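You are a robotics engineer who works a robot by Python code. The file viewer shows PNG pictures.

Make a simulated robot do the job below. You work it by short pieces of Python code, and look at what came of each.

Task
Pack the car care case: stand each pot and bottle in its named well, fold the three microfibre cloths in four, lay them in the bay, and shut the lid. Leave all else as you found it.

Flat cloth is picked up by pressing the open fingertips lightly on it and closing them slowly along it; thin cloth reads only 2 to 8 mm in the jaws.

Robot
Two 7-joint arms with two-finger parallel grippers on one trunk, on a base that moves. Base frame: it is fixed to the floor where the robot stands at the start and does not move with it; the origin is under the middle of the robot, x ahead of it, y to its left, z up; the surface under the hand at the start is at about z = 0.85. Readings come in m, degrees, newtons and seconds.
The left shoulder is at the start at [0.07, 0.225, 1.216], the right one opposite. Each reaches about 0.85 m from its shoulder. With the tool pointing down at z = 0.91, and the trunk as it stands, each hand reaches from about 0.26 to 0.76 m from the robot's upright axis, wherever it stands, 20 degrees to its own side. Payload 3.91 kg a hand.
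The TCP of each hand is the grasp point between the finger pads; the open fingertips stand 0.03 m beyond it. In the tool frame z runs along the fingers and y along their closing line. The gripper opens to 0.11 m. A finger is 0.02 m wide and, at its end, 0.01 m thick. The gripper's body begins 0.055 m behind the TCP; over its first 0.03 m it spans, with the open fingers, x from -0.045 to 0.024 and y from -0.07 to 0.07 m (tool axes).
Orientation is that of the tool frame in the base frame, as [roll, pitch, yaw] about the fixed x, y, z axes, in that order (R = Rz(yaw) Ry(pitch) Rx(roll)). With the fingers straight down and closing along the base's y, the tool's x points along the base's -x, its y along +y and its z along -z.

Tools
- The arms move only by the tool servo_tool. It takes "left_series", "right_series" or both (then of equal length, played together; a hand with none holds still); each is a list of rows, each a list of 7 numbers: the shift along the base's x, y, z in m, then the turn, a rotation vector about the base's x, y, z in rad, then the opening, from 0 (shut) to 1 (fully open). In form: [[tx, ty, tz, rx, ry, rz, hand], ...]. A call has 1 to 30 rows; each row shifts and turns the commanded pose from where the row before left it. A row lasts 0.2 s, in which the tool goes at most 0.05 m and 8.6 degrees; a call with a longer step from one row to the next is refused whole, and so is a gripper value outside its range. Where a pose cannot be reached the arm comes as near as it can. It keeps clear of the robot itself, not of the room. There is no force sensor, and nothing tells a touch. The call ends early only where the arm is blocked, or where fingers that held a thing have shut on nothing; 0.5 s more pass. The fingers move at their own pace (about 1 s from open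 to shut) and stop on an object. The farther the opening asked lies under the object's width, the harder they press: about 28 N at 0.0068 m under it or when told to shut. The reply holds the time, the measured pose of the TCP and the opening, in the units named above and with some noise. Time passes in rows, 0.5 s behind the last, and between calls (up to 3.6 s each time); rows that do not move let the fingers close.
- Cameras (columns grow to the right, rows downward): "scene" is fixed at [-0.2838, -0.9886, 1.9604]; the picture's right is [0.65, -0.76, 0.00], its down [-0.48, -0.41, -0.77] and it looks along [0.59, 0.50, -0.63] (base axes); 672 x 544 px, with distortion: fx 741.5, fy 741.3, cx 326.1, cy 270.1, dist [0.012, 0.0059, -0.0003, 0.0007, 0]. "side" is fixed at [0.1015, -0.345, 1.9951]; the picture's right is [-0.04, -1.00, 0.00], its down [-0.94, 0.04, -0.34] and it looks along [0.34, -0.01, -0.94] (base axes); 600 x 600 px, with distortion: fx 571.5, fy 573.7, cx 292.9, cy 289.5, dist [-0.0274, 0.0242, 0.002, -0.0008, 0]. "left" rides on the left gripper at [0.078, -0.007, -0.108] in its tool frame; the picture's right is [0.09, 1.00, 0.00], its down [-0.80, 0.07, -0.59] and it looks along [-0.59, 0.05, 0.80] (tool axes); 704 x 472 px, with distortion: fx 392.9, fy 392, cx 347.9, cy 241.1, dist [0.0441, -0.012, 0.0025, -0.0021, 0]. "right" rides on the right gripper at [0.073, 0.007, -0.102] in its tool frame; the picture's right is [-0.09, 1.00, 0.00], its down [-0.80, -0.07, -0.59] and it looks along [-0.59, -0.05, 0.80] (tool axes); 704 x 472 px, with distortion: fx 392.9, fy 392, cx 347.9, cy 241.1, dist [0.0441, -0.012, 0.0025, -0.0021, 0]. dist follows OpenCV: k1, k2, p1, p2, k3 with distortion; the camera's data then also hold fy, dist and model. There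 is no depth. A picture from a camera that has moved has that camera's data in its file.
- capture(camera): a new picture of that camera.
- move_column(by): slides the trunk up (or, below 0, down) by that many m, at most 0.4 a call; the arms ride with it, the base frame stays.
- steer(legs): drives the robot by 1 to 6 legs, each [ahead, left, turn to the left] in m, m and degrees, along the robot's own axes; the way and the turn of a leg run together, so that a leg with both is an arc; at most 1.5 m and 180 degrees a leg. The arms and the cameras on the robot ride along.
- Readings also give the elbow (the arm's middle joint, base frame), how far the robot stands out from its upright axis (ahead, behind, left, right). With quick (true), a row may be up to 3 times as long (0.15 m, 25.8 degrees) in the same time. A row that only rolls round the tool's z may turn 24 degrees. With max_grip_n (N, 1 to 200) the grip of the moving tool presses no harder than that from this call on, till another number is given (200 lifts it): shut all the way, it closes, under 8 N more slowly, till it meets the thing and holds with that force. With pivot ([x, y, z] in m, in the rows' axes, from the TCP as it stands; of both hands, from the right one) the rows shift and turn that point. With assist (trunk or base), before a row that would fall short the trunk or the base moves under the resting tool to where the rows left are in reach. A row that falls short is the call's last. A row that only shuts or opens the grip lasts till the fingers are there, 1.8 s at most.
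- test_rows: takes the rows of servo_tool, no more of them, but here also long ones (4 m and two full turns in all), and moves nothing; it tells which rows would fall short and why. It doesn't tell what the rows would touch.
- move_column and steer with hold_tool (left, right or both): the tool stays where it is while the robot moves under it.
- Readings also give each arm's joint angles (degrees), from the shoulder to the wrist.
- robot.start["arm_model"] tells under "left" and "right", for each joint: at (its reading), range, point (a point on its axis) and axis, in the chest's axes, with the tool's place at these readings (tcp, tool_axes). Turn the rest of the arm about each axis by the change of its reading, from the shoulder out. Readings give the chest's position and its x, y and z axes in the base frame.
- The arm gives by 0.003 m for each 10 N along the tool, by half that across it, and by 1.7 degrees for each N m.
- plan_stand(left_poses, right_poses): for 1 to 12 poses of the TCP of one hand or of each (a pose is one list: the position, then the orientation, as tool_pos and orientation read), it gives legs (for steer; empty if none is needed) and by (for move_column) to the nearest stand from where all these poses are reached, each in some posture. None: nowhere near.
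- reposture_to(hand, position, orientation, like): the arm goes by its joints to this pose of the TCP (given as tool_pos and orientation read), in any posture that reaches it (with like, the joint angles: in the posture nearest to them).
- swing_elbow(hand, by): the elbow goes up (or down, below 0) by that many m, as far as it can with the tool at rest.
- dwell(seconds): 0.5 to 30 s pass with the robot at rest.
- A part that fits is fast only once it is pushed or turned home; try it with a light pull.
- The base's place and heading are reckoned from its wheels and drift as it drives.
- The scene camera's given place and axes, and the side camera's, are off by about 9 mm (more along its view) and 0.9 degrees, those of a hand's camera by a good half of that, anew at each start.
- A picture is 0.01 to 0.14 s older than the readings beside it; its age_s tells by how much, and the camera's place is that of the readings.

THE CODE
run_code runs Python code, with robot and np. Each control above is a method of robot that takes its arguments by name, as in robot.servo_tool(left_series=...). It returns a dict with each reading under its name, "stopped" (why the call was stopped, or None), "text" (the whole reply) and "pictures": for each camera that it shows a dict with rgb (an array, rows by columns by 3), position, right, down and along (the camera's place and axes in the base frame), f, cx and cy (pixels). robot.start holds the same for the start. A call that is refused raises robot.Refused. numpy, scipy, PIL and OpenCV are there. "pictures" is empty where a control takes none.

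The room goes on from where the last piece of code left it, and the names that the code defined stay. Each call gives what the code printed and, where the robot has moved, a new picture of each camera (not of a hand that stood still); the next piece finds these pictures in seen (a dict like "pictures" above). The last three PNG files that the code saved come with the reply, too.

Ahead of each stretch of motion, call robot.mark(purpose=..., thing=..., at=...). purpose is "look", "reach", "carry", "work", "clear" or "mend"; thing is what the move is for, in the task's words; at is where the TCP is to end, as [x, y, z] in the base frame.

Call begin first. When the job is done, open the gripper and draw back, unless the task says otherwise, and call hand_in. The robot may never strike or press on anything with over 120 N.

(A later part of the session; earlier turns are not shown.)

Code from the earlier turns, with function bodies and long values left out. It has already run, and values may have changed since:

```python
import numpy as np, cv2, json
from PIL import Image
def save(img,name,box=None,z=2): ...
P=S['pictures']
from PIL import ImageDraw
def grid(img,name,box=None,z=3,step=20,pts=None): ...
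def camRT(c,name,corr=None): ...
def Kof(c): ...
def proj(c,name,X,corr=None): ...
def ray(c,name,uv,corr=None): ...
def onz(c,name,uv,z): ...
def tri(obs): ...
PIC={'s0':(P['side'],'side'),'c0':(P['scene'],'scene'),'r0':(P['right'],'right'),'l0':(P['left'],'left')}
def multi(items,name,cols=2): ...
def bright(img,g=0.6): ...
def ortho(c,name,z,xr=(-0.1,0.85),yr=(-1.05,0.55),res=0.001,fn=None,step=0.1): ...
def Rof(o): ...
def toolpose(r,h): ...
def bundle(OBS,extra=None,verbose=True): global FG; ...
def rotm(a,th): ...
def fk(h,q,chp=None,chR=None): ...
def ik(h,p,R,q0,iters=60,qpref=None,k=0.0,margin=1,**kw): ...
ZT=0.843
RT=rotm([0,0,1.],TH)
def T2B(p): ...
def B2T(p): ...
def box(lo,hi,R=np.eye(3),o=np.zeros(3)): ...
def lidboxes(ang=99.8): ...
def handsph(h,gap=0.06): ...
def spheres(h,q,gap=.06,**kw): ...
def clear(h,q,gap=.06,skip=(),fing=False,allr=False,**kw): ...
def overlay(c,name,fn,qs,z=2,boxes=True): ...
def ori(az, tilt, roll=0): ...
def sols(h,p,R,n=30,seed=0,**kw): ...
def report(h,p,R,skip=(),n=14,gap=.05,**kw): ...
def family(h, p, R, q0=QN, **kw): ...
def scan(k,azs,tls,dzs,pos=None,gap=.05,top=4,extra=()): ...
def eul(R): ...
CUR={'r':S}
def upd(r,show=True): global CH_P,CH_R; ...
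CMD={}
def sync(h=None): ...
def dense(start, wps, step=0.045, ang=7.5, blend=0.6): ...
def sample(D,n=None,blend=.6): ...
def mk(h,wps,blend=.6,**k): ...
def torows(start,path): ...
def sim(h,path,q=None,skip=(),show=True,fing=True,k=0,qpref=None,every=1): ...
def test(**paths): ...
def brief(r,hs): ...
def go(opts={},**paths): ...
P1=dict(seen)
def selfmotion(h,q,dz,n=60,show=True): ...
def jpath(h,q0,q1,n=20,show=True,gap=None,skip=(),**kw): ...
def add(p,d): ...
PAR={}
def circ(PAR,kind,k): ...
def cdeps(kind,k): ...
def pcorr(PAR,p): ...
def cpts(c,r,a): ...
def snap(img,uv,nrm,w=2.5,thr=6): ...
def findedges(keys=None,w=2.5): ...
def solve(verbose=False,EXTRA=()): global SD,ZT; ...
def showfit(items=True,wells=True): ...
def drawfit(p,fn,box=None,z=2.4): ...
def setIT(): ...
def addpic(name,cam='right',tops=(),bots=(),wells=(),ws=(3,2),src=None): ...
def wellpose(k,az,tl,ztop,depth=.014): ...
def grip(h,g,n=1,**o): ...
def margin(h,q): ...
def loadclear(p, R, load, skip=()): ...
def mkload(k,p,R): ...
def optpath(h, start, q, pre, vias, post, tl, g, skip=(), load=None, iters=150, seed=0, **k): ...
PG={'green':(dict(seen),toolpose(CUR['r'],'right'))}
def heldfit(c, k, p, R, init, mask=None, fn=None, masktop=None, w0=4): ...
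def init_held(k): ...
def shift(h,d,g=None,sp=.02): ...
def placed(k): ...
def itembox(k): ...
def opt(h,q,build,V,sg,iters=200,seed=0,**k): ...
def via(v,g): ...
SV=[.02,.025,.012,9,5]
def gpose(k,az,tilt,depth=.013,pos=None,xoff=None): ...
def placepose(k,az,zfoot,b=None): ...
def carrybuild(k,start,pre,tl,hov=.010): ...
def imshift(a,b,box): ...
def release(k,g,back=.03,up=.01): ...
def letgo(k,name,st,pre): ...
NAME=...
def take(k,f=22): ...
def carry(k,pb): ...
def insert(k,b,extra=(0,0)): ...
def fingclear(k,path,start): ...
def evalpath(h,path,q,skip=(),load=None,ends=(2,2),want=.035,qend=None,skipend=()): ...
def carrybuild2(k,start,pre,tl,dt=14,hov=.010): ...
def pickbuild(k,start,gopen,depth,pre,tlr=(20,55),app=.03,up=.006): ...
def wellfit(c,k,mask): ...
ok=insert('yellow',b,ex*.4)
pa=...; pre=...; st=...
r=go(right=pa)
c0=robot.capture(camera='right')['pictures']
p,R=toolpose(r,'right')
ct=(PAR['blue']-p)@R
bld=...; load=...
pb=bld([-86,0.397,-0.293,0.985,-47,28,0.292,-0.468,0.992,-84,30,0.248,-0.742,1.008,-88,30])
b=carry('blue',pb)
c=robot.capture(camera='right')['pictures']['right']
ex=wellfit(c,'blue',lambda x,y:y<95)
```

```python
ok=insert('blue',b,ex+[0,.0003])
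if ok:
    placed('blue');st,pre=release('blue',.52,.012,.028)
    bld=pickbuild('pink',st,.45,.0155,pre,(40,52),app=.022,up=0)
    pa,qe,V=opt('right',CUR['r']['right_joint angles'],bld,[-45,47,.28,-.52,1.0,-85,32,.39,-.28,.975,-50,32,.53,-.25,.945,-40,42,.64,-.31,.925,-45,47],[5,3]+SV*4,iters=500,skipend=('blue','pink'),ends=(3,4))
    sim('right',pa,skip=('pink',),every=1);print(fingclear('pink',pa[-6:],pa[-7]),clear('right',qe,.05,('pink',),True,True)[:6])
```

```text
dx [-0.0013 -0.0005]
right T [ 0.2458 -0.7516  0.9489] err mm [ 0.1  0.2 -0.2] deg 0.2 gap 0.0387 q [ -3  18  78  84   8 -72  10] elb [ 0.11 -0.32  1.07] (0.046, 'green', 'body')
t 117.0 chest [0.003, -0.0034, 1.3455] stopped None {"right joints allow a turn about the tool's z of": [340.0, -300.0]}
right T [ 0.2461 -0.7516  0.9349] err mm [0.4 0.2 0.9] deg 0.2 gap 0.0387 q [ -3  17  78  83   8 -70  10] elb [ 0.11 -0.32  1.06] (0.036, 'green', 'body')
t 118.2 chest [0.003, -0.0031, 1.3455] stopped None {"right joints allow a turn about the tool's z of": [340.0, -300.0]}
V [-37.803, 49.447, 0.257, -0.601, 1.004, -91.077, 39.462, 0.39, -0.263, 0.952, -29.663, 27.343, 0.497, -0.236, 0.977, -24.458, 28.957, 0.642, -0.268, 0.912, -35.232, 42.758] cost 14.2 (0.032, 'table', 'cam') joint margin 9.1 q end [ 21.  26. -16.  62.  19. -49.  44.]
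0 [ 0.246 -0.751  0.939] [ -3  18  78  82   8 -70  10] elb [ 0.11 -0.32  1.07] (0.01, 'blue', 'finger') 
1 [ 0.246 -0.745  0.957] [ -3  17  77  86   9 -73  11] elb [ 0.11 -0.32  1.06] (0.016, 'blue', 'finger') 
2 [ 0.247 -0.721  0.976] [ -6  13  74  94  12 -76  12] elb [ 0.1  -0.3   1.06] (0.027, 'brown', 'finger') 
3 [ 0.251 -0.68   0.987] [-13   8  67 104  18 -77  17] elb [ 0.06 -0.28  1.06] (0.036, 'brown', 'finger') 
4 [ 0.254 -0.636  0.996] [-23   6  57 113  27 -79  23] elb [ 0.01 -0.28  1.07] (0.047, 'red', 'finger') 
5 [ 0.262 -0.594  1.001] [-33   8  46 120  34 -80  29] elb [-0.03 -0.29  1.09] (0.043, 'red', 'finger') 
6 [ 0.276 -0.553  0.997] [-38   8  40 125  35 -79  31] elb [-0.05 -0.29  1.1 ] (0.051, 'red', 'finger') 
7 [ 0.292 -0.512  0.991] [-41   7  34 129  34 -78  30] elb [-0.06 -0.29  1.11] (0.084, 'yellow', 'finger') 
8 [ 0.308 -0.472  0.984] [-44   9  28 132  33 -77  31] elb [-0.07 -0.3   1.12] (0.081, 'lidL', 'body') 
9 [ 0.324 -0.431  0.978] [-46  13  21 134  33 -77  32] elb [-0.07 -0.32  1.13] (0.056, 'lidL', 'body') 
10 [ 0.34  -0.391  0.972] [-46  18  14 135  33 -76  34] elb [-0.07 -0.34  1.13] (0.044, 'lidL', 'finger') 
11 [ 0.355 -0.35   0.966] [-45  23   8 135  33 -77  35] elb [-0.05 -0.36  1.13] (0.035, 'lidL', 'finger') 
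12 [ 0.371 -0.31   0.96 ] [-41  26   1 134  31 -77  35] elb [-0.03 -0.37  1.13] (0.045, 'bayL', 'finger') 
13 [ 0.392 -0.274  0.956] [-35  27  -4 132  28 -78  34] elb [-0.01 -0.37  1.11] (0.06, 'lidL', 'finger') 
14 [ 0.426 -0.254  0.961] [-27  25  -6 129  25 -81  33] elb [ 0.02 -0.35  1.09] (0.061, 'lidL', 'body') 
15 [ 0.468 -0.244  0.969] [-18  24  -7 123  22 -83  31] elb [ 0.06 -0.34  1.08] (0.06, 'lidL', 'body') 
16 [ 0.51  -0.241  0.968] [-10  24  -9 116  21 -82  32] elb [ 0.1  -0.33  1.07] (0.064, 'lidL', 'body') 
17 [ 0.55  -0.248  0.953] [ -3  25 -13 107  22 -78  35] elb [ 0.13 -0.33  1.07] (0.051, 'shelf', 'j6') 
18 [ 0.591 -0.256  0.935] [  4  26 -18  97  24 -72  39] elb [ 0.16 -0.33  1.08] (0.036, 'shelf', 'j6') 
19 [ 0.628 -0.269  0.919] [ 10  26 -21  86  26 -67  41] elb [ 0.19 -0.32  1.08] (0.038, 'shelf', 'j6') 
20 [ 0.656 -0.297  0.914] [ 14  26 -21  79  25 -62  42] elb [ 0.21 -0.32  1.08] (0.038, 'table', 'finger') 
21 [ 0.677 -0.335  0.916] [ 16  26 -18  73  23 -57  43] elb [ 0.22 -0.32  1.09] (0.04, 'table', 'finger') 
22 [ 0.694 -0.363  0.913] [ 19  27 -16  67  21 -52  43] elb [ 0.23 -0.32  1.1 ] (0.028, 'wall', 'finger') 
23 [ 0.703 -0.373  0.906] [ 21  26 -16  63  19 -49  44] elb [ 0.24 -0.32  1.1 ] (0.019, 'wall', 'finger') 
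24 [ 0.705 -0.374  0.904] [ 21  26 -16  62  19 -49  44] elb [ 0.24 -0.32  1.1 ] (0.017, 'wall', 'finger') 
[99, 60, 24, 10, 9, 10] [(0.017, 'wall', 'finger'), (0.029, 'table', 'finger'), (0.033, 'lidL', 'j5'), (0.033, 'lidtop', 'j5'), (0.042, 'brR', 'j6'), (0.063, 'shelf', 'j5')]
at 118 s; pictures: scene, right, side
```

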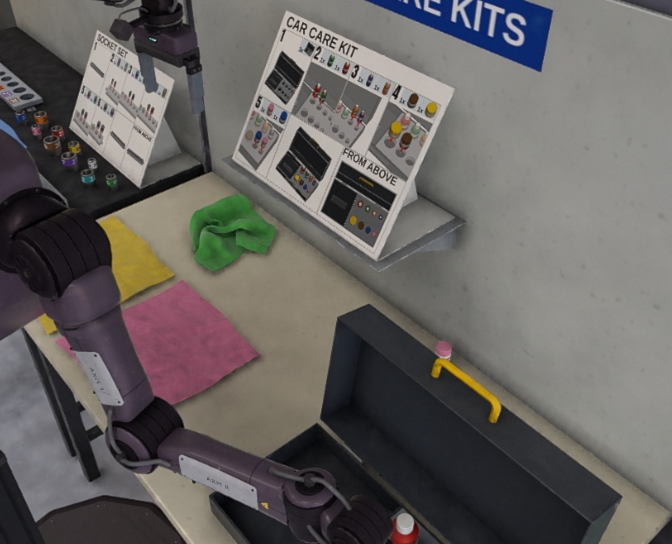

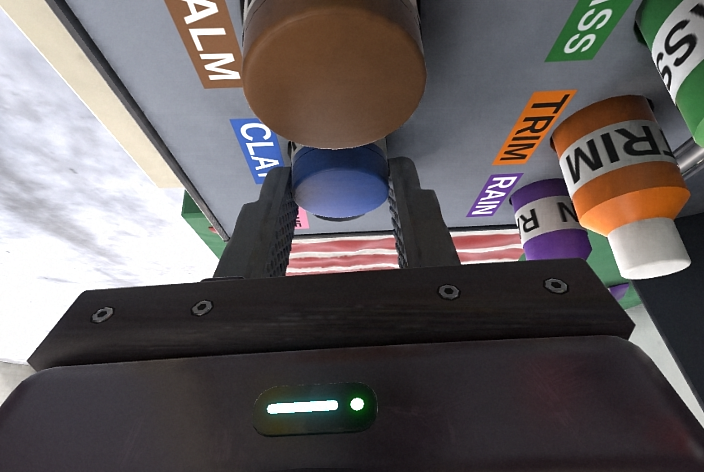

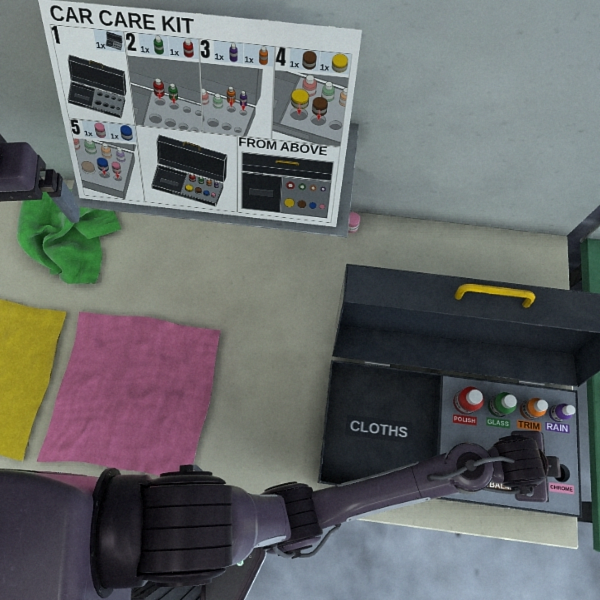

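```python
print('wall',B2T(onz(*PIC['r13'],[(441,180),(470,162),(590,89)],ZT)))
pa=mk('right',pre+[via([.257,-.601,1.002,-88,34],.48),via([.385,-.275,.962,-33,29],.45),via([.545,-.245,.945,-28,35],.45)])
print(evalpath('right',pa,CUR['r']['right_joint angles'],skipend=('blue',),ends=(3,0))[1:])
letgo('blue',NAME['blue'],st,pre);test(right=pa)
robot.mark(purpose='reach',thing=NAME['pink'],at=gpose('pink',-38,48,.0155)[0].tolist())
r=go(right=pa)
c0=robot.capture(camera='right')['pictures'];addpic('r18',tops=['pink'],bots=['pink'],src=c0,ws=(3,2))
bld=pickbuild('pink',CMD['right'],.45,.0155,[],(42,50),app=.02,up=0)
pa,qe,V=opt('right',CUR['r']['right_joint angles'],bld,[-38,48,.645,-.285,.917,-36,45],[4,2]+[.01,.01,.006,4,2],iters=150,skipend=('pink',),ends=(0,4))
sim('right',pa,skip=('pink',),every=1);print(fingclear('pink',pa,CMD['right']),clear('right',qe,.05,('pink',),True,True)[:6]);test(right=pa)
```

```text
wall [[ 0.7693 -0.7823  0.8494]
 [ 0.7655 -0.6706  0.8494]
 [ 0.7601 -0.4615  0.8494]]
((0.034, 'brown', 'finger'), 8.0, array([ -4.8003,  27.6996, -13.9126, 107.9458,  17.9242, -75.9329,  41.5989]))
right T [ 0.2458 -0.7512  0.934 ] err mm [ 0.1  0.6 -0. ] deg 0.2 gap 0.0567 q [ -3  17  78  83   8 -70  10] elb [ 0.11 -0.32  1.06] (0.036, 'green', 'body')
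t 119.2 chest [0.003, -0.0032, 1.3455] stopped None {"right joints allow a turn about the tool's z of": [340.0, -300.0]}
test: every row is in reach
right T [ 0.5449 -0.2446  0.9452] err mm [0.  0.4 0.2] deg 0.3 gap 0.0496 q [ -5  28 -13 109  15 -76  44] elb [ 0.12 -0.35  1.08] (0.061, 'shelf', 'j6')
t 123.5 chest [0.0036, -0.0021, 1.3455] stopped None {"right joints allow a turn about the tool's z of": [140.0, -330.0]}
V [-38.768, 49.438, 0.64, -0.292, 0.907, -27.836, 45.575] cost 4.7 (0.032, 'lidL', 'j5') joint margin 37.1 q end [ 22.  27. -19.  62.  18. -50.  48.]
0 [ 0.551 -0.248  0.943] [ -4  28 -14 107  15 -75  44] elb [ 0.13 -0.35  1.08] (0.058, 'shelf', 'j6') 
1 [ 0.576 -0.26   0.933] [ -1  29 -14 101  15 -70  45] elb [ 0.14 -0.35  1.08] (0.05, 'shelf', 'j6') 
2 [ 0.612 -0.279  0.919] [  3  29 -16  92  16 -63  45] elb [ 0.16 -0.34  1.08] (0.042, 'table', 'finger') 
3 [ 0.645 -0.303  0.911] [  9  29 -18  83  17 -58  46] elb [ 0.19 -0.34  1.09] (0.035, 'table', 'finger') 
4 [ 0.673 -0.336  0.913] [ 14  29 -18  75  19 -55  46] elb [ 0.21 -0.33  1.09] (0.037, 'table', 'finger') 
5 [ 0.693 -0.363  0.912] [ 19  28 -19  67  19 -53  47] elb [ 0.23 -0.33  1.1 ] (0.028, 'wall', 'finger') 
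6 [ 0.703 -0.373  0.906] [ 22  28 -19  63  19 -51  48] elb [ 0.24 -0.32  1.1 ] (0.018, 'wall', 'finger') 
7 [ 0.705 -0.374  0.904] [ 22  27 -19  62  18 -50  48] elb [ 0.25 -0.32  1.1 ] (0.016, 'wall', 'finger') 
[176, 146, 103, 61, 25, 10, 10, 10] [(0.016, 'wall', 'finger'), (0.029, 'table', 'finger'), (0.032, 'lidL', 'j5'), (0.032, 'lidtop', 'j5'), (0.04, 'brR', 'j6'), (0.062, 'lidfront', 'fore')]
test: every row is in reach
at 123 s; pictures: scene, right, side
```

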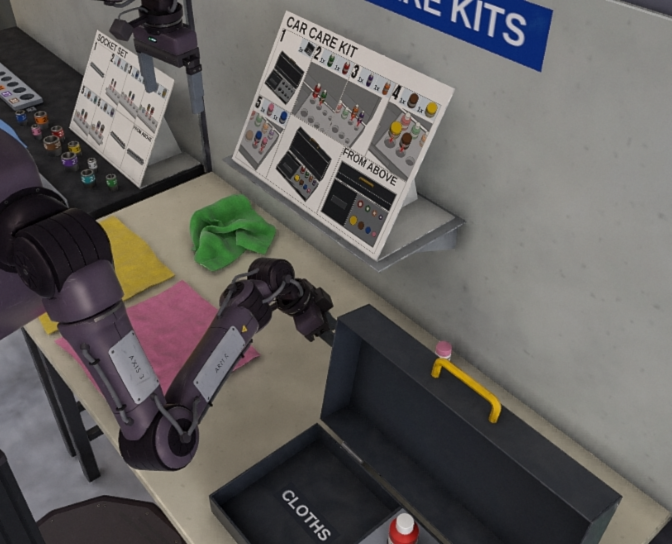

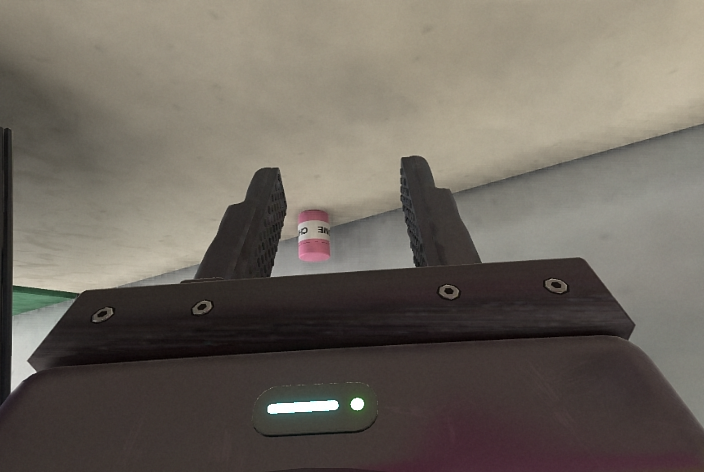

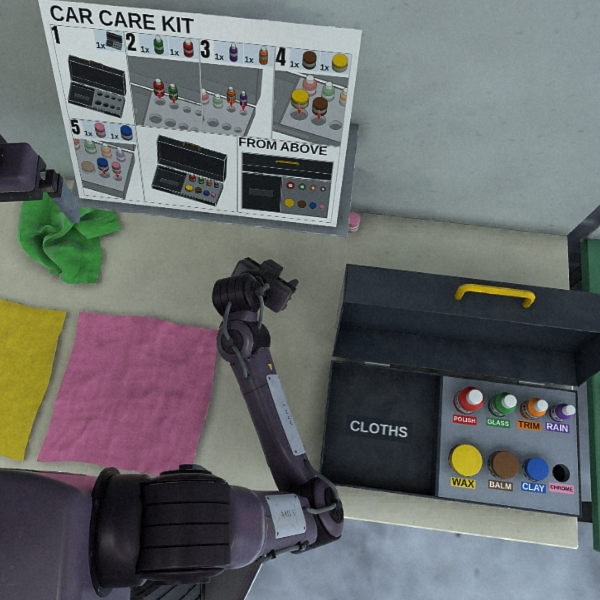

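```python
V[4]=.914;V[5]=-33;pa=bld(V);print(evalpath('right',pa,CUR['r']['right_joint angles'],skip=('pink',),ends=(0,4))[1:],fingclear('pink',pa,CMD['right']))
r=go(right=pa)
c0=robot.capture(camera='right')['pictures']
addpic('r19',tops=['pink'],bots=['pink'],src=c0,ws=(3,2));drawfit('r19','a.png',(200,0,500,280),3.3)
p,R=toolpose(r,'right');ct=(PAR['pink']-p)@R;print('cap in tool',ct,PAR['pink'],PAR['rad_pink'])
if abs(ct[1])<.002 and abs(ct[0])<.005:
    pg,Rg,load,tl=take('pink',20)
    bld=carrybuild2('pink',CMD['right'],[(pg+T2B([-.014,.012,.009]),Rg,0,.02)],tl,dt=12)
    pb,qe,V=opt('right',CUR['r']['right_joint angles'],bld,[-60,.63,-.285,.92,-35,47,.50,-.24,.955,-35,40,.37,-.30,.98,-55,38,.27,-.52,.995,-85,40,.24,-.78,1.0,-70,48],[0]+[.012,.02,.008,7,2]*5,iters=400,skip=('pink',),load=load,ends=(4,3))
    sim('right',pb,skip=('pink',),every=2);print([loadclear(p,R,load,('pink',))[0] for p,R,g in pb])
    for az in(-50,-60,-70,-80):
        q,_=ik('right',*placepose('pink',az,.878),qe);print(az,q.round(),clear('right',q,.045,('pink',),True,True)[:4])
```

```text
((0.029, 'lidL', 'j5'), 37.1, array([ 22.1989,  28.4445, -20.0573,  61.649 ,  17.3535, -50.5121,  49.8889])) [176, 147, 105, 63, 26, 11, 10, 10]
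right T [ 0.7052 -0.3729  0.9038] err mm [ 0.3  1.2 -0. ] deg 0.4 gap 0.0496 q [ 21  28 -19  63  18 -51  48] elb [ 0.24 -0.32  1.1 ] (0.032, 'lidL', 'j5')
t 125.5 chest [0.0048, -0.0022, 1.3455] stopped None {"right joints allow a turn about the tool's z of": [210.0, -350.0]}
cap in tool [-0.0034 -0.001   0.021 ] [ 0.6453 -0.4983  0.8926] [0.0145 0.014 ]
right T [ 0.7052 -0.3734  0.9037] err mm [ 0.2  0.7 -0.1] deg 0.3 gap 0.0291 q [ 21  28 -19  63  18 -51  48] elb [ 0.24 -0.33  1.1 ] (0.031, 'lidL', 'j5')
t 127.2 chest [0.0048, -0.002, 1.3455] stopped None {"right joints allow a turn about the tool's z of": [210.0, -350.0]}
V [-60.0, 0.659, -0.343, 0.913, -44.09, 51.116, 0.519, -0.224, 0.959, -22.893, 37.399, 0.368, -0.32, 0.973, -41.035, 36.655, 0.28, -0.578, 1.004, -88.029, 40.153, 0.255, -0.765, 1.025, -67.03, 42.405] cost 14.9 (0.032, 'lidL', 'j5') joint margin 8.3 q end [  7.  19. 103.  78. -26. -50. -10.]
0 [ 0.703 -0.372  0.905] [ 21  28 -19  63  19 -51  48] elb [ 0.24 -0.32  1.1 ] (0.028, 'wall', 'finger') 
2 [ 0.662 -0.343  0.915] [ 15  30 -23  75  27 -60  48] elb [ 0.22 -0.34  1.1 ] (0.04, 'table', 'finger') 
4 [ 0.595 -0.288  0.934] [  3  33 -22  96  28 -68  44] elb [ 0.17 -0.36  1.09] (0.044, 'lidL', 'body') 
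6 [ 0.528 -0.239  0.955] [ -8  33 -19 113  24 -74  41] elb [ 0.12 -0.37  1.09] (0.071, 'lidL', 'body') 
8 [ 0.454 -0.266  0.965] [-22  43 -18 125  34 -76  46] elb [ 0.08 -0.42  1.13] (0.051, 'lidL', 'body') 
10 [ 0.382 -0.316  0.972] [-41  52 -12 134  47 -75  51] elb [ 0.04 -0.46  1.19] (0.039, 'lidL', 'finger') 
12 [ 0.344 -0.391  0.981] [-53  36   6 135  46 -74  44] elb [-0.04 -0.42  1.18] (0.048, 'lidL', 'body') 
14 [ 0.316 -0.473  0.991] [-48  18  23 132  39 -75  38] elb [-0.07 -0.34  1.14] (0.074, 'lidL', 'body') 
16 [ 0.289 -0.555  1.001] [-40  13  37 124  37 -80  35] elb [-0.05 -0.31  1.11] (0.05, 'red', 'finger') 
18 [ 0.272 -0.641  1.011] [-18   3  62 115  18 -73  16] elb [ 0.03 -0.25  1.06] (0.049, 'red', 'finger') 
20 [ 0.26  -0.729  1.02 ] [  2  10  86 101  -7 -69   2] elb [ 0.13 -0.28  1.05] (0.068, 'orange', 'finger') 
22 [ 0.243 -0.788  0.984] [  8  18 101  84 -24 -56  -8] elb [ 0.16 -0.31  1.07] (0.043, 'blue', 'finger') 
24 [ 0.238 -0.796  0.962] [  7  19 103  78 -26 -50 -10] elb [ 0.16 -0.32  1.07] (0.028, 'blue', 'finger') 
[0.001, 0.006, 0.011, 0.018, 0.028, 0.038, 0.047, 0.053, 0.056, 0.058, 0.04, 0.023, 0.034, 0.065, 0.083, 0.066, 0.044, 0.032, 0.036, 0.036, 0.043, 0.037, 0.017, 0.016, 0.012]
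-50 [  5.  23. 110.  68. -39. -48. -14.] [(0.002, 'blue', 'finger'), (0.012, 'tray', 'finger'), (0.031, 'brown', 'body'), (0.053, 'yellow', 'cam')]
-60 [  6.  18. 103.  74. -25. -46. -12.] [(0.004, 'blue', 'finger'), (0.012, 'tray', 'finger'), (0.027, 'brown', 'cam'), (0.027, 'yellow', 'cam')]
-70 [  7.  15.  96.  77.  -9. -44. -10.] [(0.003, 'yellow', 'cam'), (0.006, 'blue', 'finger'), (0.008, 'brown', 'cam'), (0.012, 'tray', 'finger')]
-80 [  7.  14.  88.  78.   7. -43.  -9.] [(-0.007, 'yellow', 'cam'), (0.001, 'brown', 'cam'), (0.009, 'blue', 'finger'), (0.012, 'tray', 'finger')]
at 127 s; pictures: scene, right, side, a.png
```

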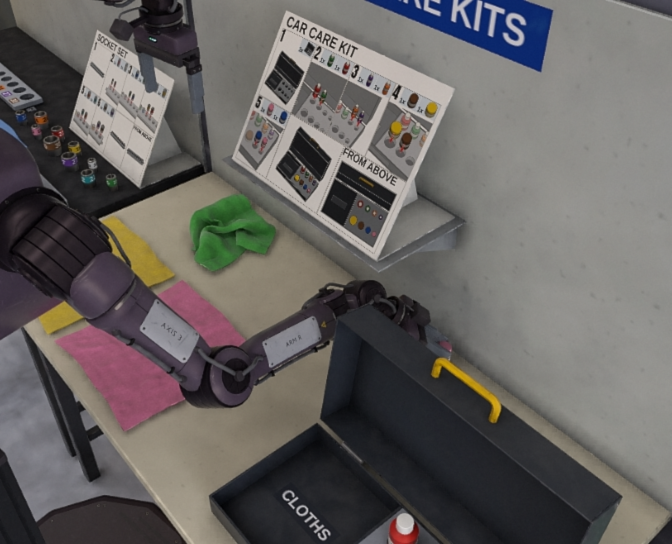

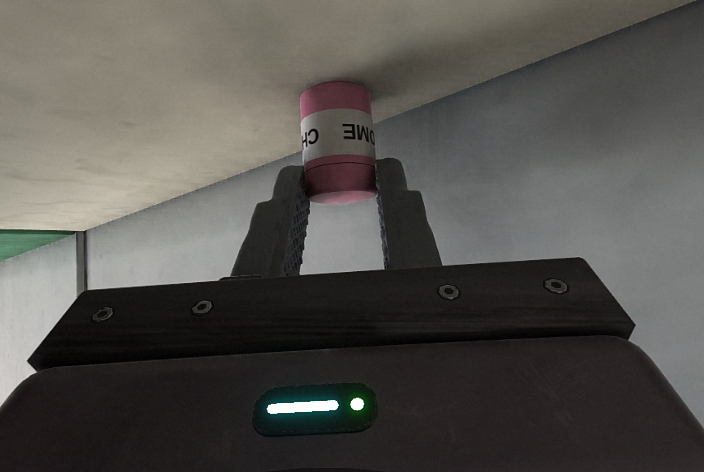

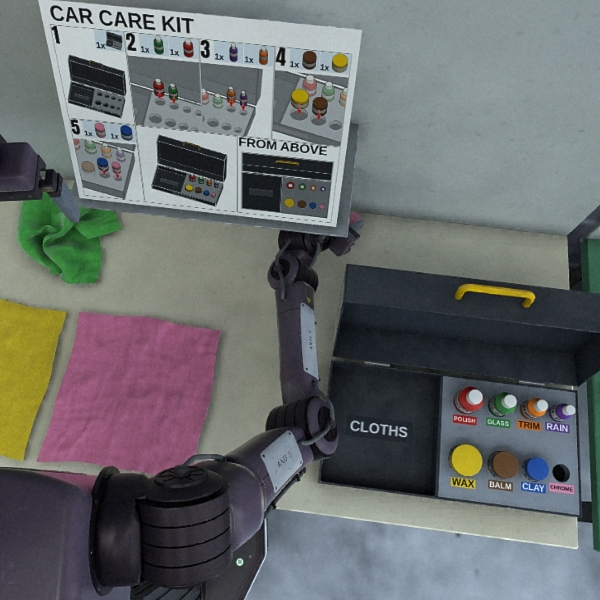

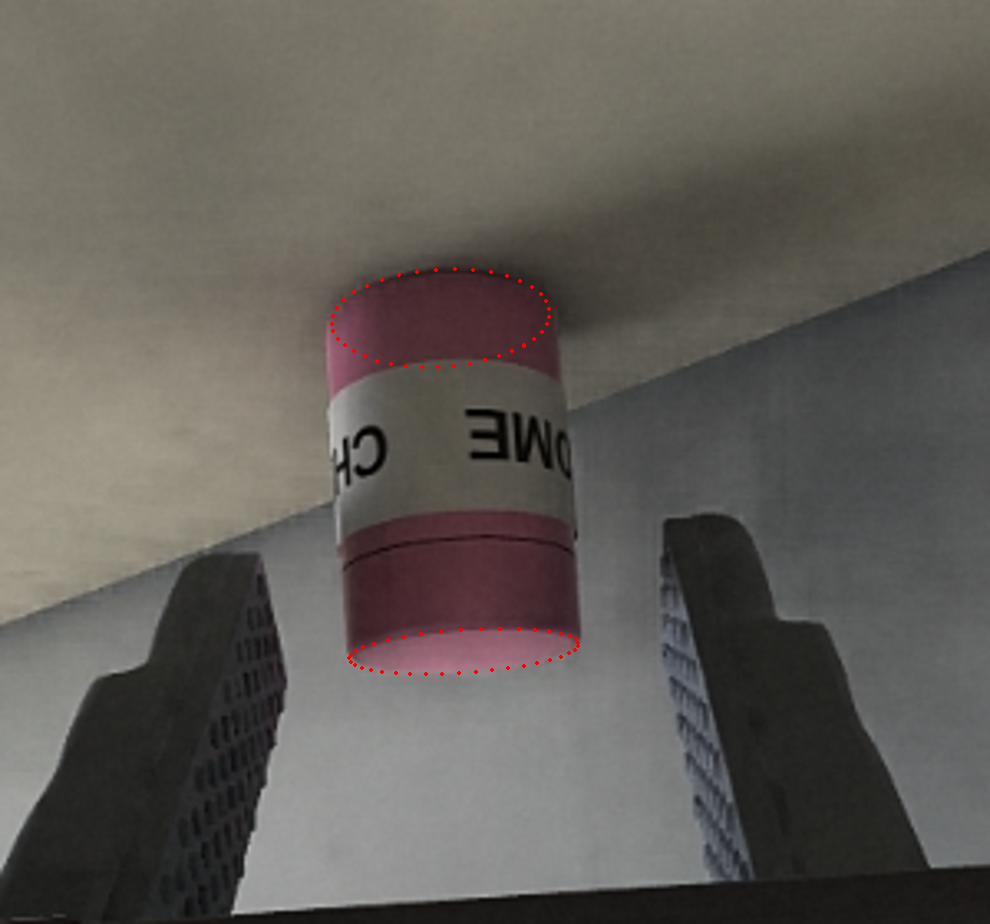

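```python
V[0]=-61;V[-5:]=[.25,-.785,1.008,-67,45];pb=bld(V)
print(evalpath('right',pb,CUR['r']['right_joint angles'],skip=('pink',),load=load,ends=(4,3))[1:],[loadclear(p,R,load,('pink',))[0] for p,R,g in pb]);test(right=pb)
b=carry('pink',pb)
c=robot.capture(camera='right')['pictures']['right']
```

```text
((0.032, 'lidL', 'j5'), 8.3, array([  2.9143,  17.9208,  99.95  ,  78.603 , -26.8861, -48.4777,  -3.4425])) [0.001, 0.006, 0.011, 0.018, 0.028, 0.038, 0.047, 0.053, 0.057, 0.058, 0.04, 0.023, 0.034, 0.066, 0.083, 0.065, 0.043, 0.03, 0.03, 0.026, 0.031, 0.029, 0.018, 0.016, 0.012]
test: every row is in reach
right T [ 0.2387 -0.7952  0.9616] err mm [ 0.3  1.  -0.3] deg 0.3 gap 0.0291 q [  1  17  99  80 -28 -48   0] elb [ 0.13 -0.32  1.07] (0.043, 'brown', 'cam')
t 132.7 chest [0.0028, -0.0034, 1.3458] stopped None {"right joints allow a turn about the tool's z of": [350.0, -250.0]}
held shift mm [ 1.66 -0.52  2.04  0.06 -0.94] tilt from upright 1.10 n [23, 42]
foot [ 0.1096 -0.8421  0.9061] well [ 0.1092 -0.8416  0.0161]
at 133 s; pictures: scene, right, side, a.png
```

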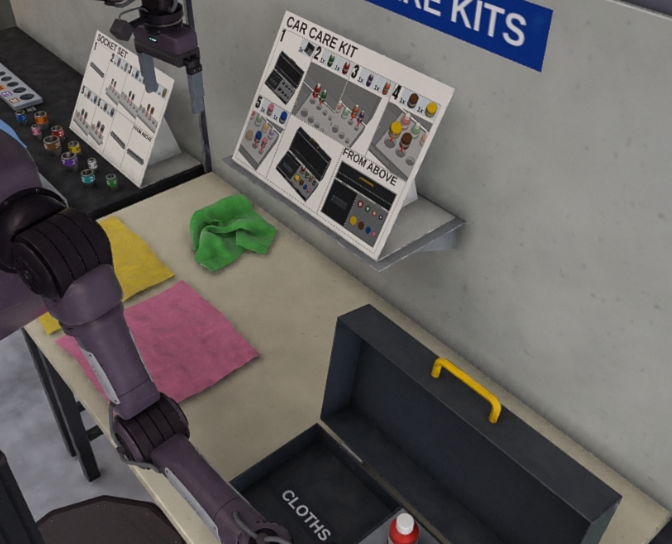

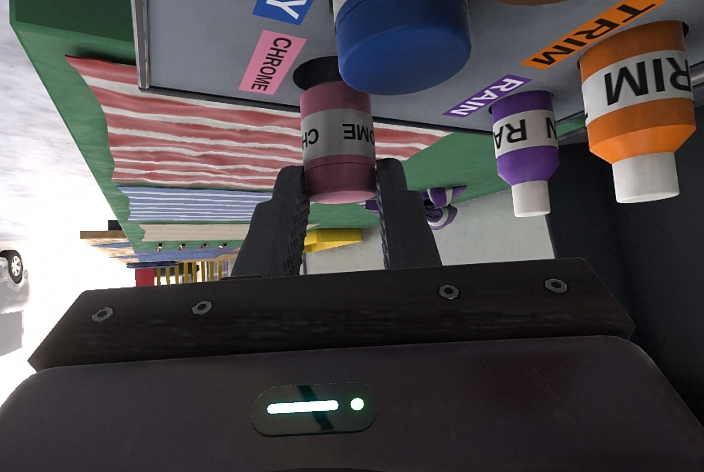

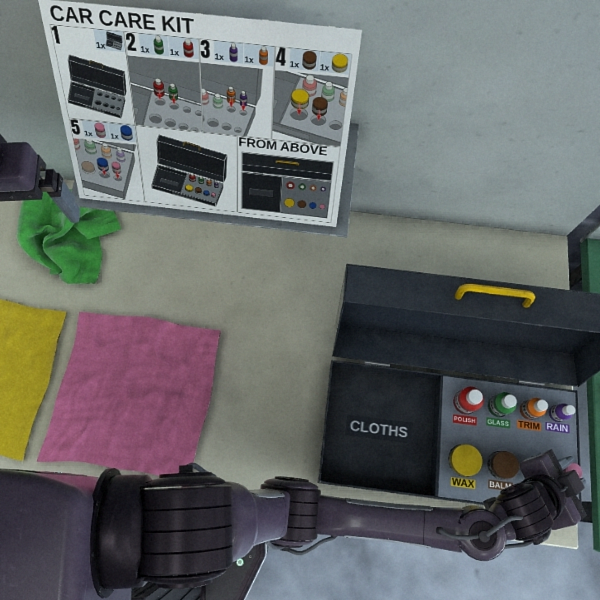

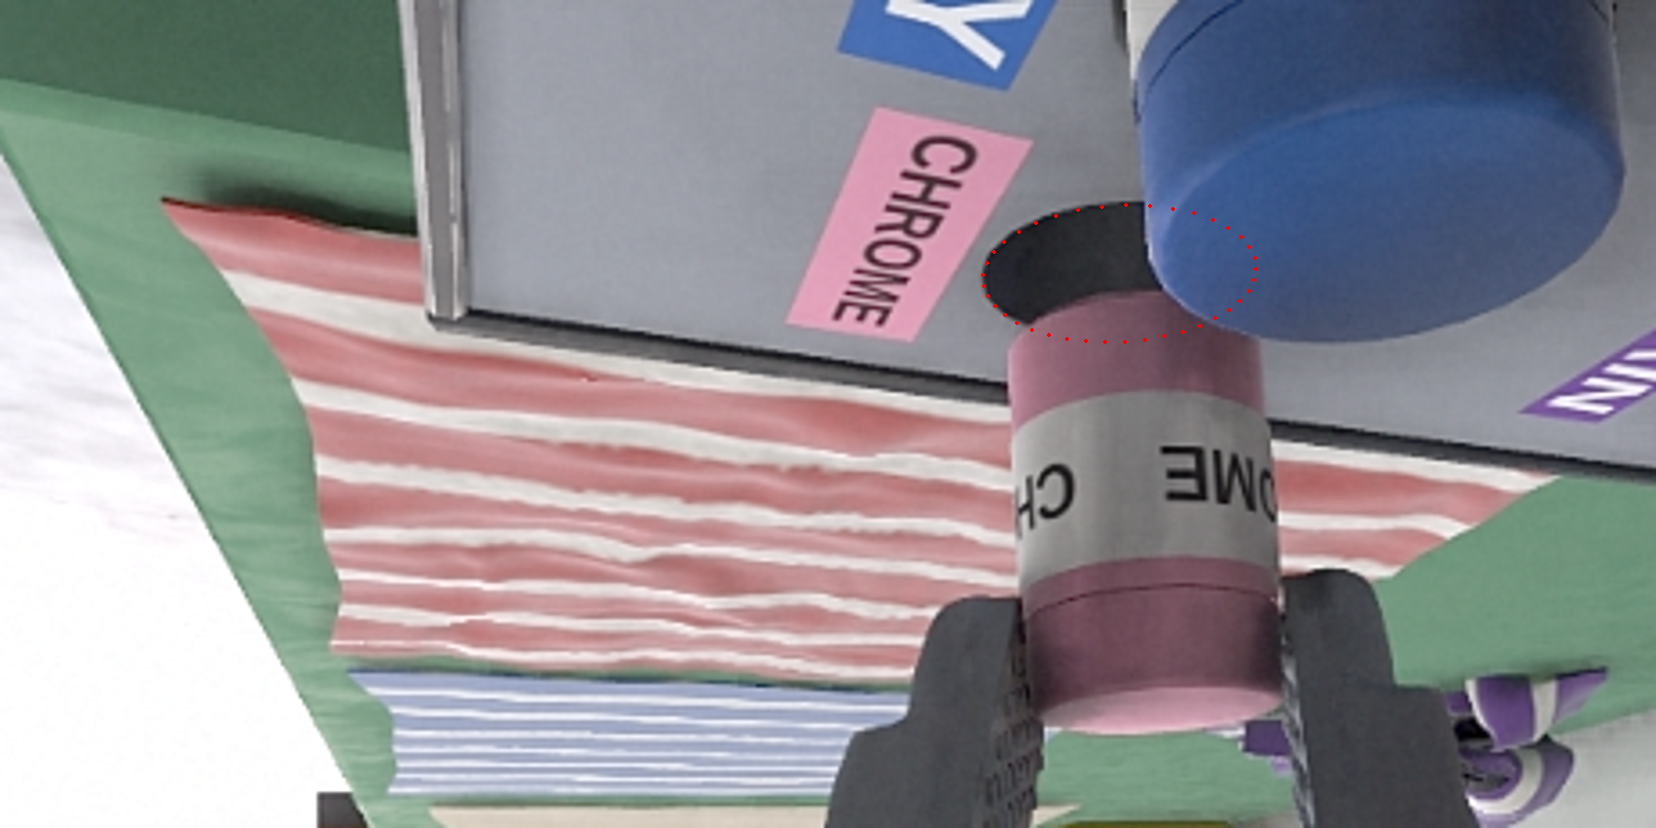

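```python
print('slip px',imshift(PG['pink'][0]['right']['rgb'],c['rgb'],(305,105,372,175)),'at closing',imshift(PIC['r19'][0]['rgb'],PG['pink'][0]['right']['rgb'],(306,105,370,160)))
b=init_held('pink');p0,R0_=PG['pink'][1];cy=((PAR['pink']-p0)@R0_)[1];b=(b[0]-[0,cy*.7,0],b[1]);print(cy)
p,R=toolpose(CUR['r'],'right');print(p+R@b[0])
ok=insert('pink',b,(-.0003,0))
```

```text
slip px [-0.1034  0.1027] at closing [ 1.483  -0.2959]
-0.0006136757985549197
[ 0.1099 -0.8403  0.9071]
dx [-0.0009 -0.0014]
right T [ 0.2382 -0.797   0.9477] err mm [0.5 0.6 0.5] deg 0.3 gap 0.0291 q [  0  18  98  77 -27 -46  -1] elb [ 0.12 -0.32  1.07] (0.033, 'tray', 'cam')
t 133.7 chest [0.0027, -0.0034, 1.3458] stopped None {"right joints allow a turn about the tool's z of": [360.0, -260.0]}
right T [ 0.2382 -0.7968  0.9335] err mm [0.5 0.8 1.6] deg 0.3 gap 0.0291 q [  0  17  98  75 -26 -44  -2] elb [ 0.12 -0.32  1.07] (0.018, 'tray', 'cam')
t 134.7 chest [0.0027, -0.003, 1.3459] stopped None {"right joints allow a turn about the tool's z of": [360.0, -260.0]}
at 135 s; pictures: scene, right, side
```

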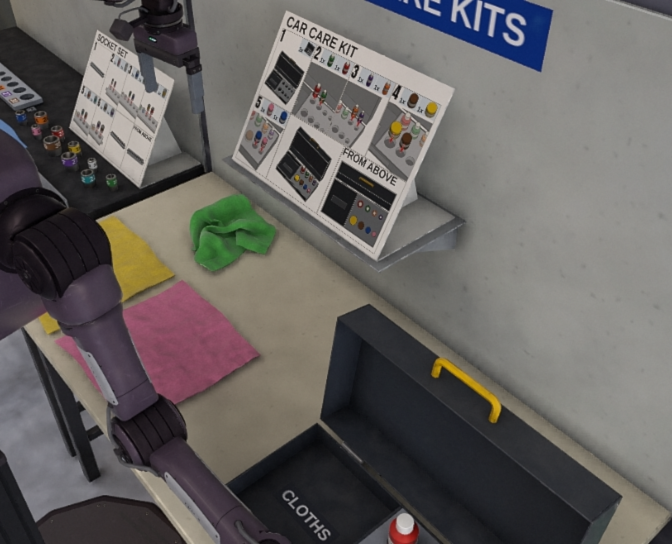

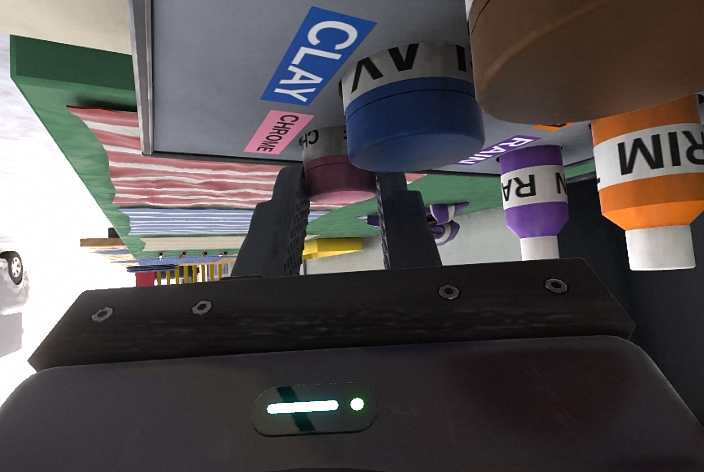

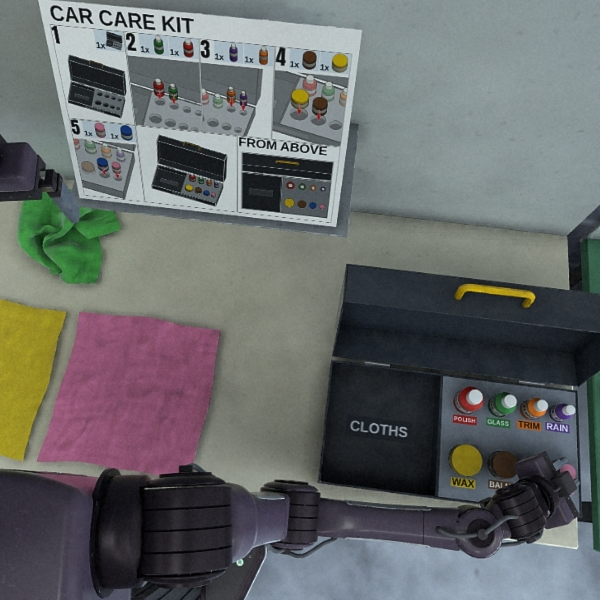

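```python
placed('pink')
def orthoT(c,name,z=None,ur=(0.08,0.80),vr=(-0.62,0.60),res=0.001,fn=None,step=0.05,pts=None,gam=None):
    z=ZT+.004 if z is None else z
    xs=np.arange(ur[1],ur[0],-res);ys=np.arange(vr[1],vr[0],-res)
    G=np.stack(np.meshgrid(xs,ys,indexing='ij'),-1).reshape(-1,2);G=T2B(np.c_[G,np.full(len(G),z)])
    uv=proj(c,name,G).reshape(len(xs),len(ys),2).astype(np.float32)
    R,t=camRT(c,name);Y=(G-t)@R;bad=((Y[:,2]<0.01)|(np.hypot(Y[:,0],Y[:,1])>1.3*Y[:,2])).reshape(len(xs),len(ys));uv[bad]=-10
    o=cv2.remap(c['rgb'] if gam is None else bright(c['rgb'],gam),uv[...,0],uv[...,1],cv2.INTER_CUBIC)
    im=Image.fromarray(o);d=ImageDraw.Draw(im)
    if step:
      for x in np.arange(np.ceil(ur[0]/step)*step,ur[1],step):
        Yp=(ur[1]-x)/res;d.text((2,Yp-5),'%.2f'%x,fill=(255,255,255))
        for y in np.arange(np.ceil(vr[0]/step)*step,vr[1],step):
            Xp=(vr[1]-y)/res;d.line([Xp-2,Yp,Xp+2,Yp],fill=(0,255,255));d.line([Xp,Yp-2,Xp,Yp+2],fill=(0,255,255))
      for y in np.arange(np.ceil(vr[0]/step)*step,vr[1],step):d.text(((vr[1]-y)/res-12,2),'%.2f'%y,fill=(255,255,255))
    if pts is not None:
        for p in pts: X_=(vr[1]-p[1])/res;Y_=(ur[1]-p[0])/res;d.ellipse([X_-2,Y_-2,X_+2,Y_+2],fill=(255,0,0))
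    if fn:im.save(fn)
    return im
orthoT(P1['scene'],'scene',fn='a.png',res=.0008);orthoT(seen['side'],'side',fn='b.png',res=.0008)
def stand(bu,bv,dz,hd=0):
    Rb=RT@rotm([0,0,1.],np.radians(hd));return dict(chp=T2B([bu,bv,0])+Rb@[.0035,0,0]+[0,0,1.2157+dz],chR=Rb)
QNL={'right':np.array([20,20,0,95,0,-80,0.]),'left':np.array([20,20,0,95,0,-80,0.])}
def chestclear(h,q,kw):
    Sp=spheres(h,q,.04,**kw);Sp=Sp[Sp[:,4]<6];L=(Sp[:,:3]-kw['chp'])@kw['chR'];d=np.abs(L-[0,0,-.06])-[.135,.155,.19]
    return float((np.linalg.norm(np.maximum(d,0),axis=1)+np.minimum(d.max(1),0)-Sp[:,3]).min())
def bestq(h,p,R,kw):
    F=family(h,p,R,QNL[h],**kw)
    if not F: return None,-99
    sc=[min(margin(h,q)[[0,2,3,4,5,6]].min(),margin(h,q)[1]-15,(q[3]-15),chestclear(h,q,kw)*500) for q in F];i=int(np.argmax(sc));return F[i],sc[i]
for dz in(.05,.13,.2):
  for bu in(-.08,-.12,-.16,-.2):
    kw=stand(bu,.017,dz);out=[]
    for u,z,tl in[(.165,.88,25),(.165,.88,10),(.30,1.03,0),(.45,.89,0),(.455,.89,-15),(.46,.89,-30)]:
        q,s=bestq('right',T2B([u,-.10,z]),ori(0,tl,90),kw);out.append(round(s))
    print(dz,bu,out)
print(ori(0,0,90)[:,0]@RT)
```

```text
0.05 -0.08 [-16, 1, -99, 7, -99, -99]
0.05 -0.12 [1, 1, -99, 7, 2, 0]
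0.05 -0.16 [9, 10, -99, 3, 2, -99]
0.05 -0.2 [15, 13, -99, 6, -99, -99]
0.13 -0.08 [-8, 4, -99, 4, 1, 1]
0.13 -0.12 [1, 15, -99, 7, 4, -99]
0.13 -0.16 [11, 17, -99, 9, -8, -99]
0.13 -0.2 [23, 18, -99, 4, -99, -99]
0.2 -0.08 [17, 13, 5, 12, 6, -99]
0.2 -0.12 [17, 24, 5, 12, -1, -99]
0.2 -0.16 [24, 29, 6, 6, -99, -99]
0.2 -0.2 [31, 25, 7, -99, -99, -99]
[-0.  1.  0.]
at 135 s; pictures: a.png, b.png
```

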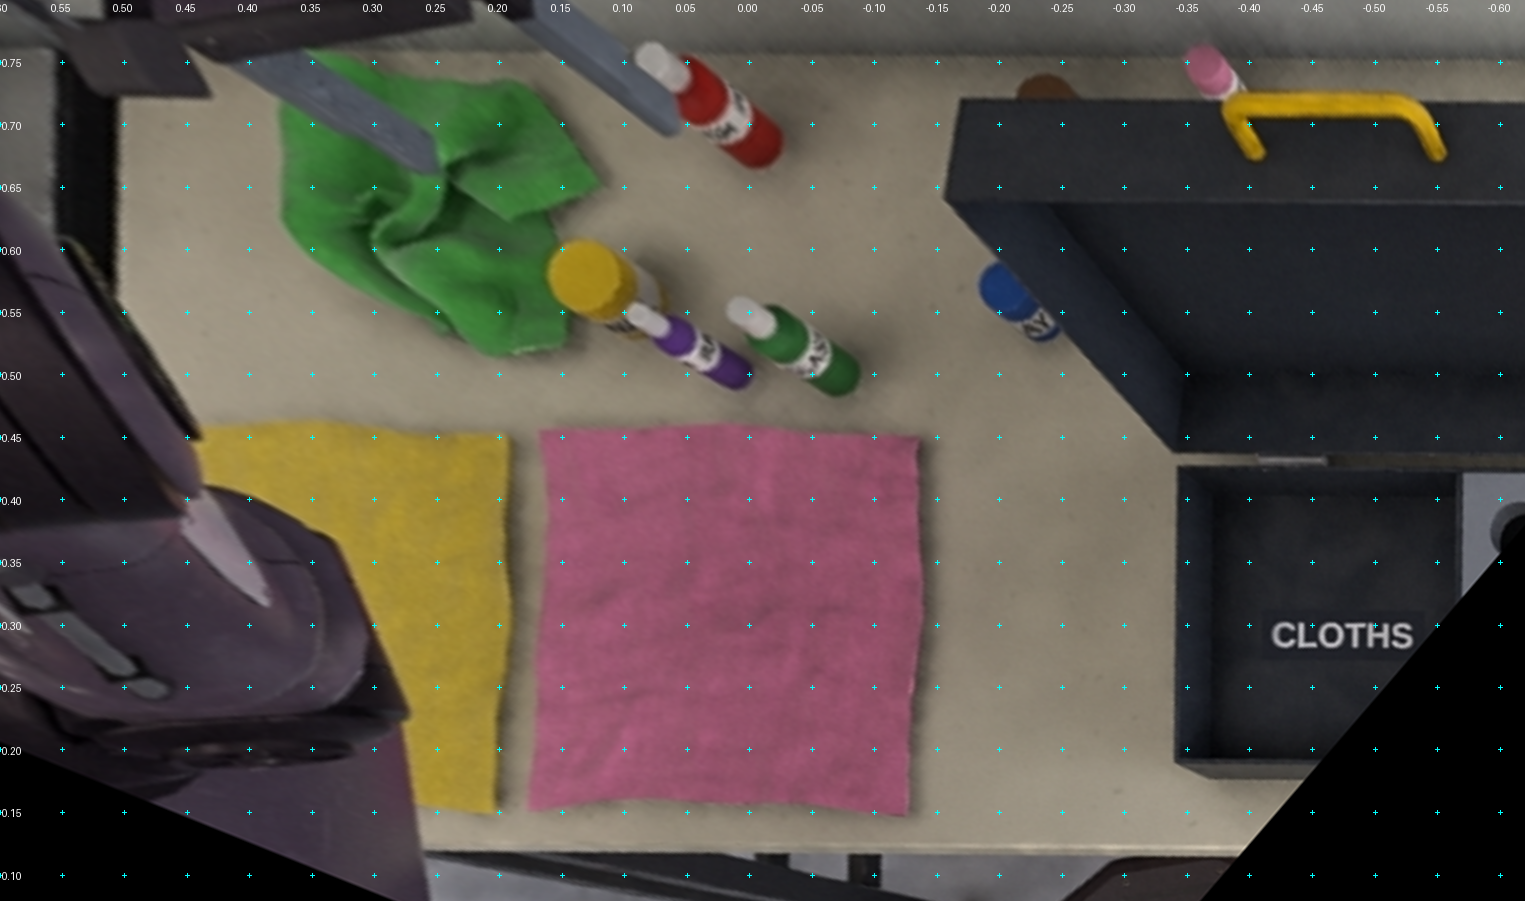

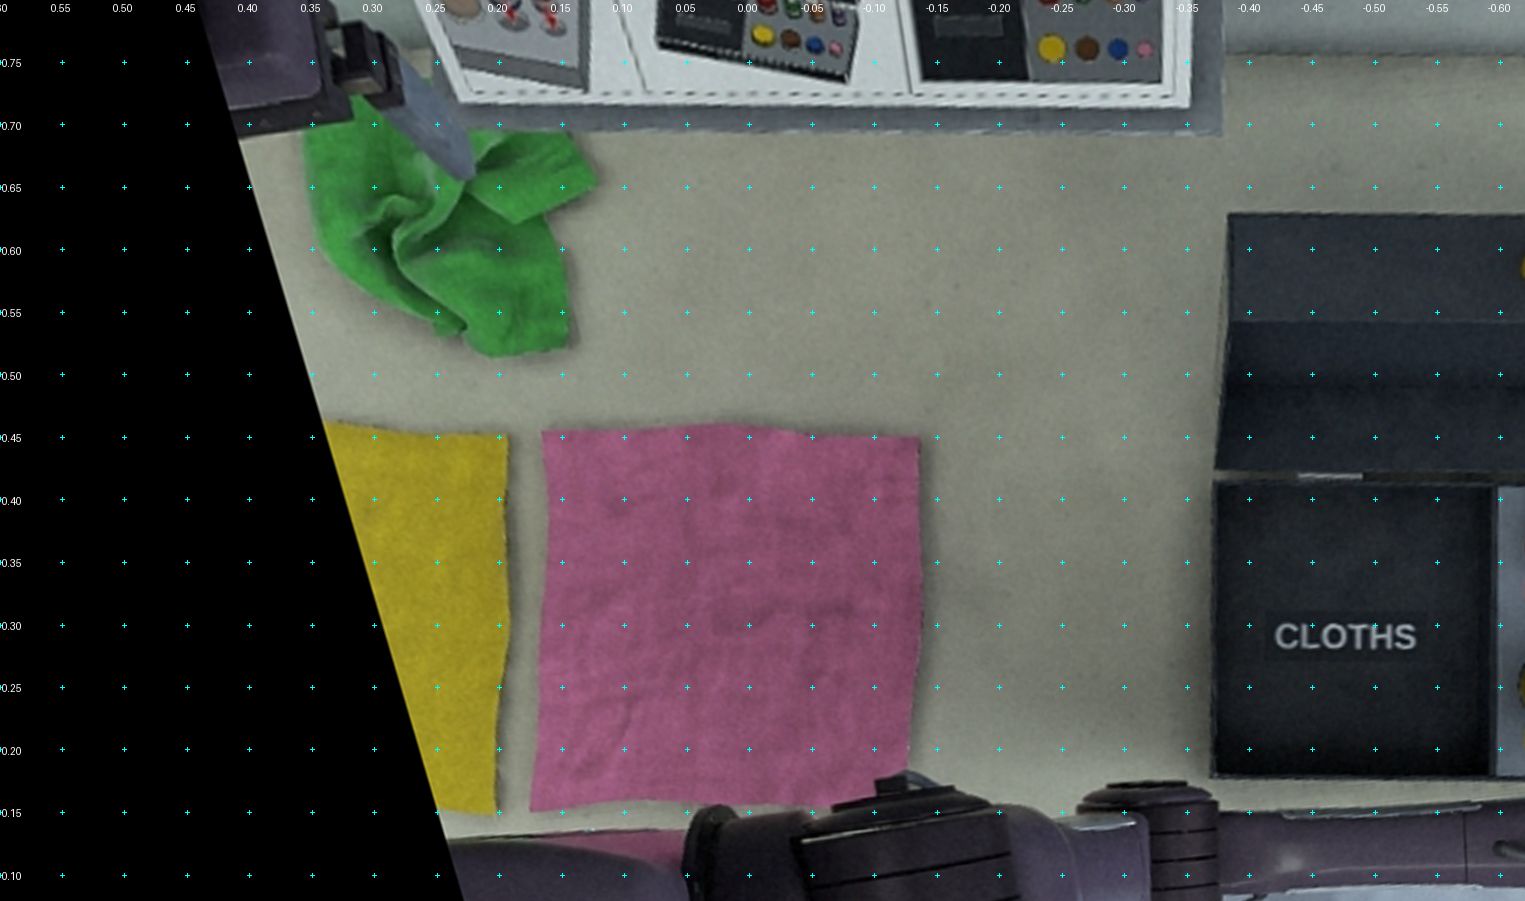

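```python
sc=seen['scene'];print('leg feet',B2T(onz(P1['scene'],'scene',[(95,477),(74,454)],0.0)))
for z in(.15,.25,.3): print('base rim',z,B2T(onz(P['scene'],'scene',[(104,495),(155,504),(50,510),(185,543)],z)).round(2).tolist())
grid(bright(sc['rgb'],.7),'a.png',(0,250,260,544),4,20)
def simkw(h,path,q,kw,every=0):
    q=np.array(q,float);wm=99;wc=9;we=0;wo=(9,)
    for i,(p,R,g) in enumerate(path):
        q,e=ik(h,p,R,q,iters=12,**kw);m=margin(h,q);wm=min(wm,m.min());wc=min(wc,chestclear(h,q,kw));we=max(we,e);wo=min(wo,clear(h,q,**kw))
        if every and (i%every==0 or i==len(path)-1):print('  ',i,B2T(p).round(3),q.round().astype(int),B2T(fk(h,q,**kw)[2][3]).round(2),'%.3f'%chestclear(h,q,kw),'' if e<1e-3 else 'ERR %.3f'%e)
    return 'margin %.0f chest %.3f err %.3f'%(wm,wc,we),wo,q
ql=np.array(CUR['r']['left_joint angles'])
for dz in(.13,.2):
  for bu in(-.08,-.11,-.14):
    kw=stand(bu,.017,dz);p0,Rl,_,_=fk('left',ql,**kw)
    for roll in(90,-90):
        pa=sample(dense([p0,Rl,1],[(T2B([.30,.14,1.1]),ori(0,0,roll),.6),(T2B([.18,.14,.88]),ori(0,4,roll),.6),(T2B([.30,.14,1.01]),ori(0,0,roll),.6),(T2B([.45,.14,.89]),ori(0,-20,roll),.6)]))
        print(dz,bu,roll,*simkw('left',pa,ql,kw))
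```

```text
leg feet [[0.1983 0.4677 0.    ]
 [0.1878 0.5889 0.    ]]
base rim 0.15 [[0.17, 0.28, 0.15], [0.26, 0.17, 0.15], [0.03, 0.34, 0.15], [0.26, 0.01, 0.15]]
base rim 0.25 [[0.15, 0.21, 0.25], [0.24, 0.1, 0.25], [0.02, 0.26, 0.25], [0.24, -0.04, 0.25]]
base rim 0.3 [[0.14, 0.18, 0.3], [0.23, 0.07, 0.3], [0.02, 0.23, 0.3], [0.23, -0.07, 0.3]]
0.13 -0.08 90 margin 1 chest -0.104 err 0.409 (0.143, 'table', 'body') [  99.1472  -22.     -146.      143.      -80.7723  -53.0905 -170.999 ]
0.13 -0.08 -90 margin 1 chest 0.074 err 0.000 (0.003, 'shelf', 'j5') [  84.0415   -2.8807 -146.       42.6256  -55.3814   49.6039 -125.6654]
0.13 -0.11 90 margin 1 chest -0.104 err 0.429 (0.152, 'table', 'body') [ 101.6272  -22.     -146.      143.      -79.4877  -52.8855 -170.999 ]
0.13 -0.11 -90 margin 1 chest 0.105 err 0.021 (0.01, 'shelf', 'j5') [  74.4894  -10.3709 -146.       17.8316  -69.447    56.8134 -142.3196]
0.13 -0.14 90 margin 1 chest -0.096 err 0.450 (0.159, 'table', 'body') [ 104.0491  -22.     -146.      143.      -78.1776  -52.6527 -170.9989]
0.13 -0.14 -90 margin 1 chest 0.118 err 0.055 (0.043, 'shelf', 'j5') [  82.7759   -4.4307 -146.       35.2323  -52.7361   56.2883 -124.7381]
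0.2 -0.08 90 margin 1 chest -0.104 err 0.429 (0.211, 'table', 'body') [  97.4771  -22.     -146.      143.      -80.079   -52.6482 -170.998 ]
0.2 -0.08 -90 margin 1 chest 0.088 err 0.018 (0.012, 'shelf', 'j5') [  70.4982   -7.0631 -146.       25.4115  -56.0292   50.0782 -130.9208]
0.2 -0.11 90 margin 1 chest -0.104 err 0.449 (0.218, 'table', 'body') [  99.8114  -22.     -146.      143.      -78.9165  -52.4639 -170.998 ]
0.2 -0.11 -90 margin 1 chest 0.112 err 0.053 (0.04, 'shelf', 'j5') [  75.716    -3.665  -146.       34.7928  -46.8592   50.3494 -121.3297]
0.2 -0.14 90 margin 1 chest -0.099 err 0.468 (0.157, 'table', 'body') [  85.5761  -22.     -146.      122.3561  -83.      -46.7367 -170.998 ]
0.2 -0.14 -90 margin 1 chest 0.118 err 0.079 (0.051, 'shelf', 'j6') [  68.7223   -9.6507 -146.       15.3258  -55.3653   58.4936 -131.2295]
at 135 s; pictures: a.png
```

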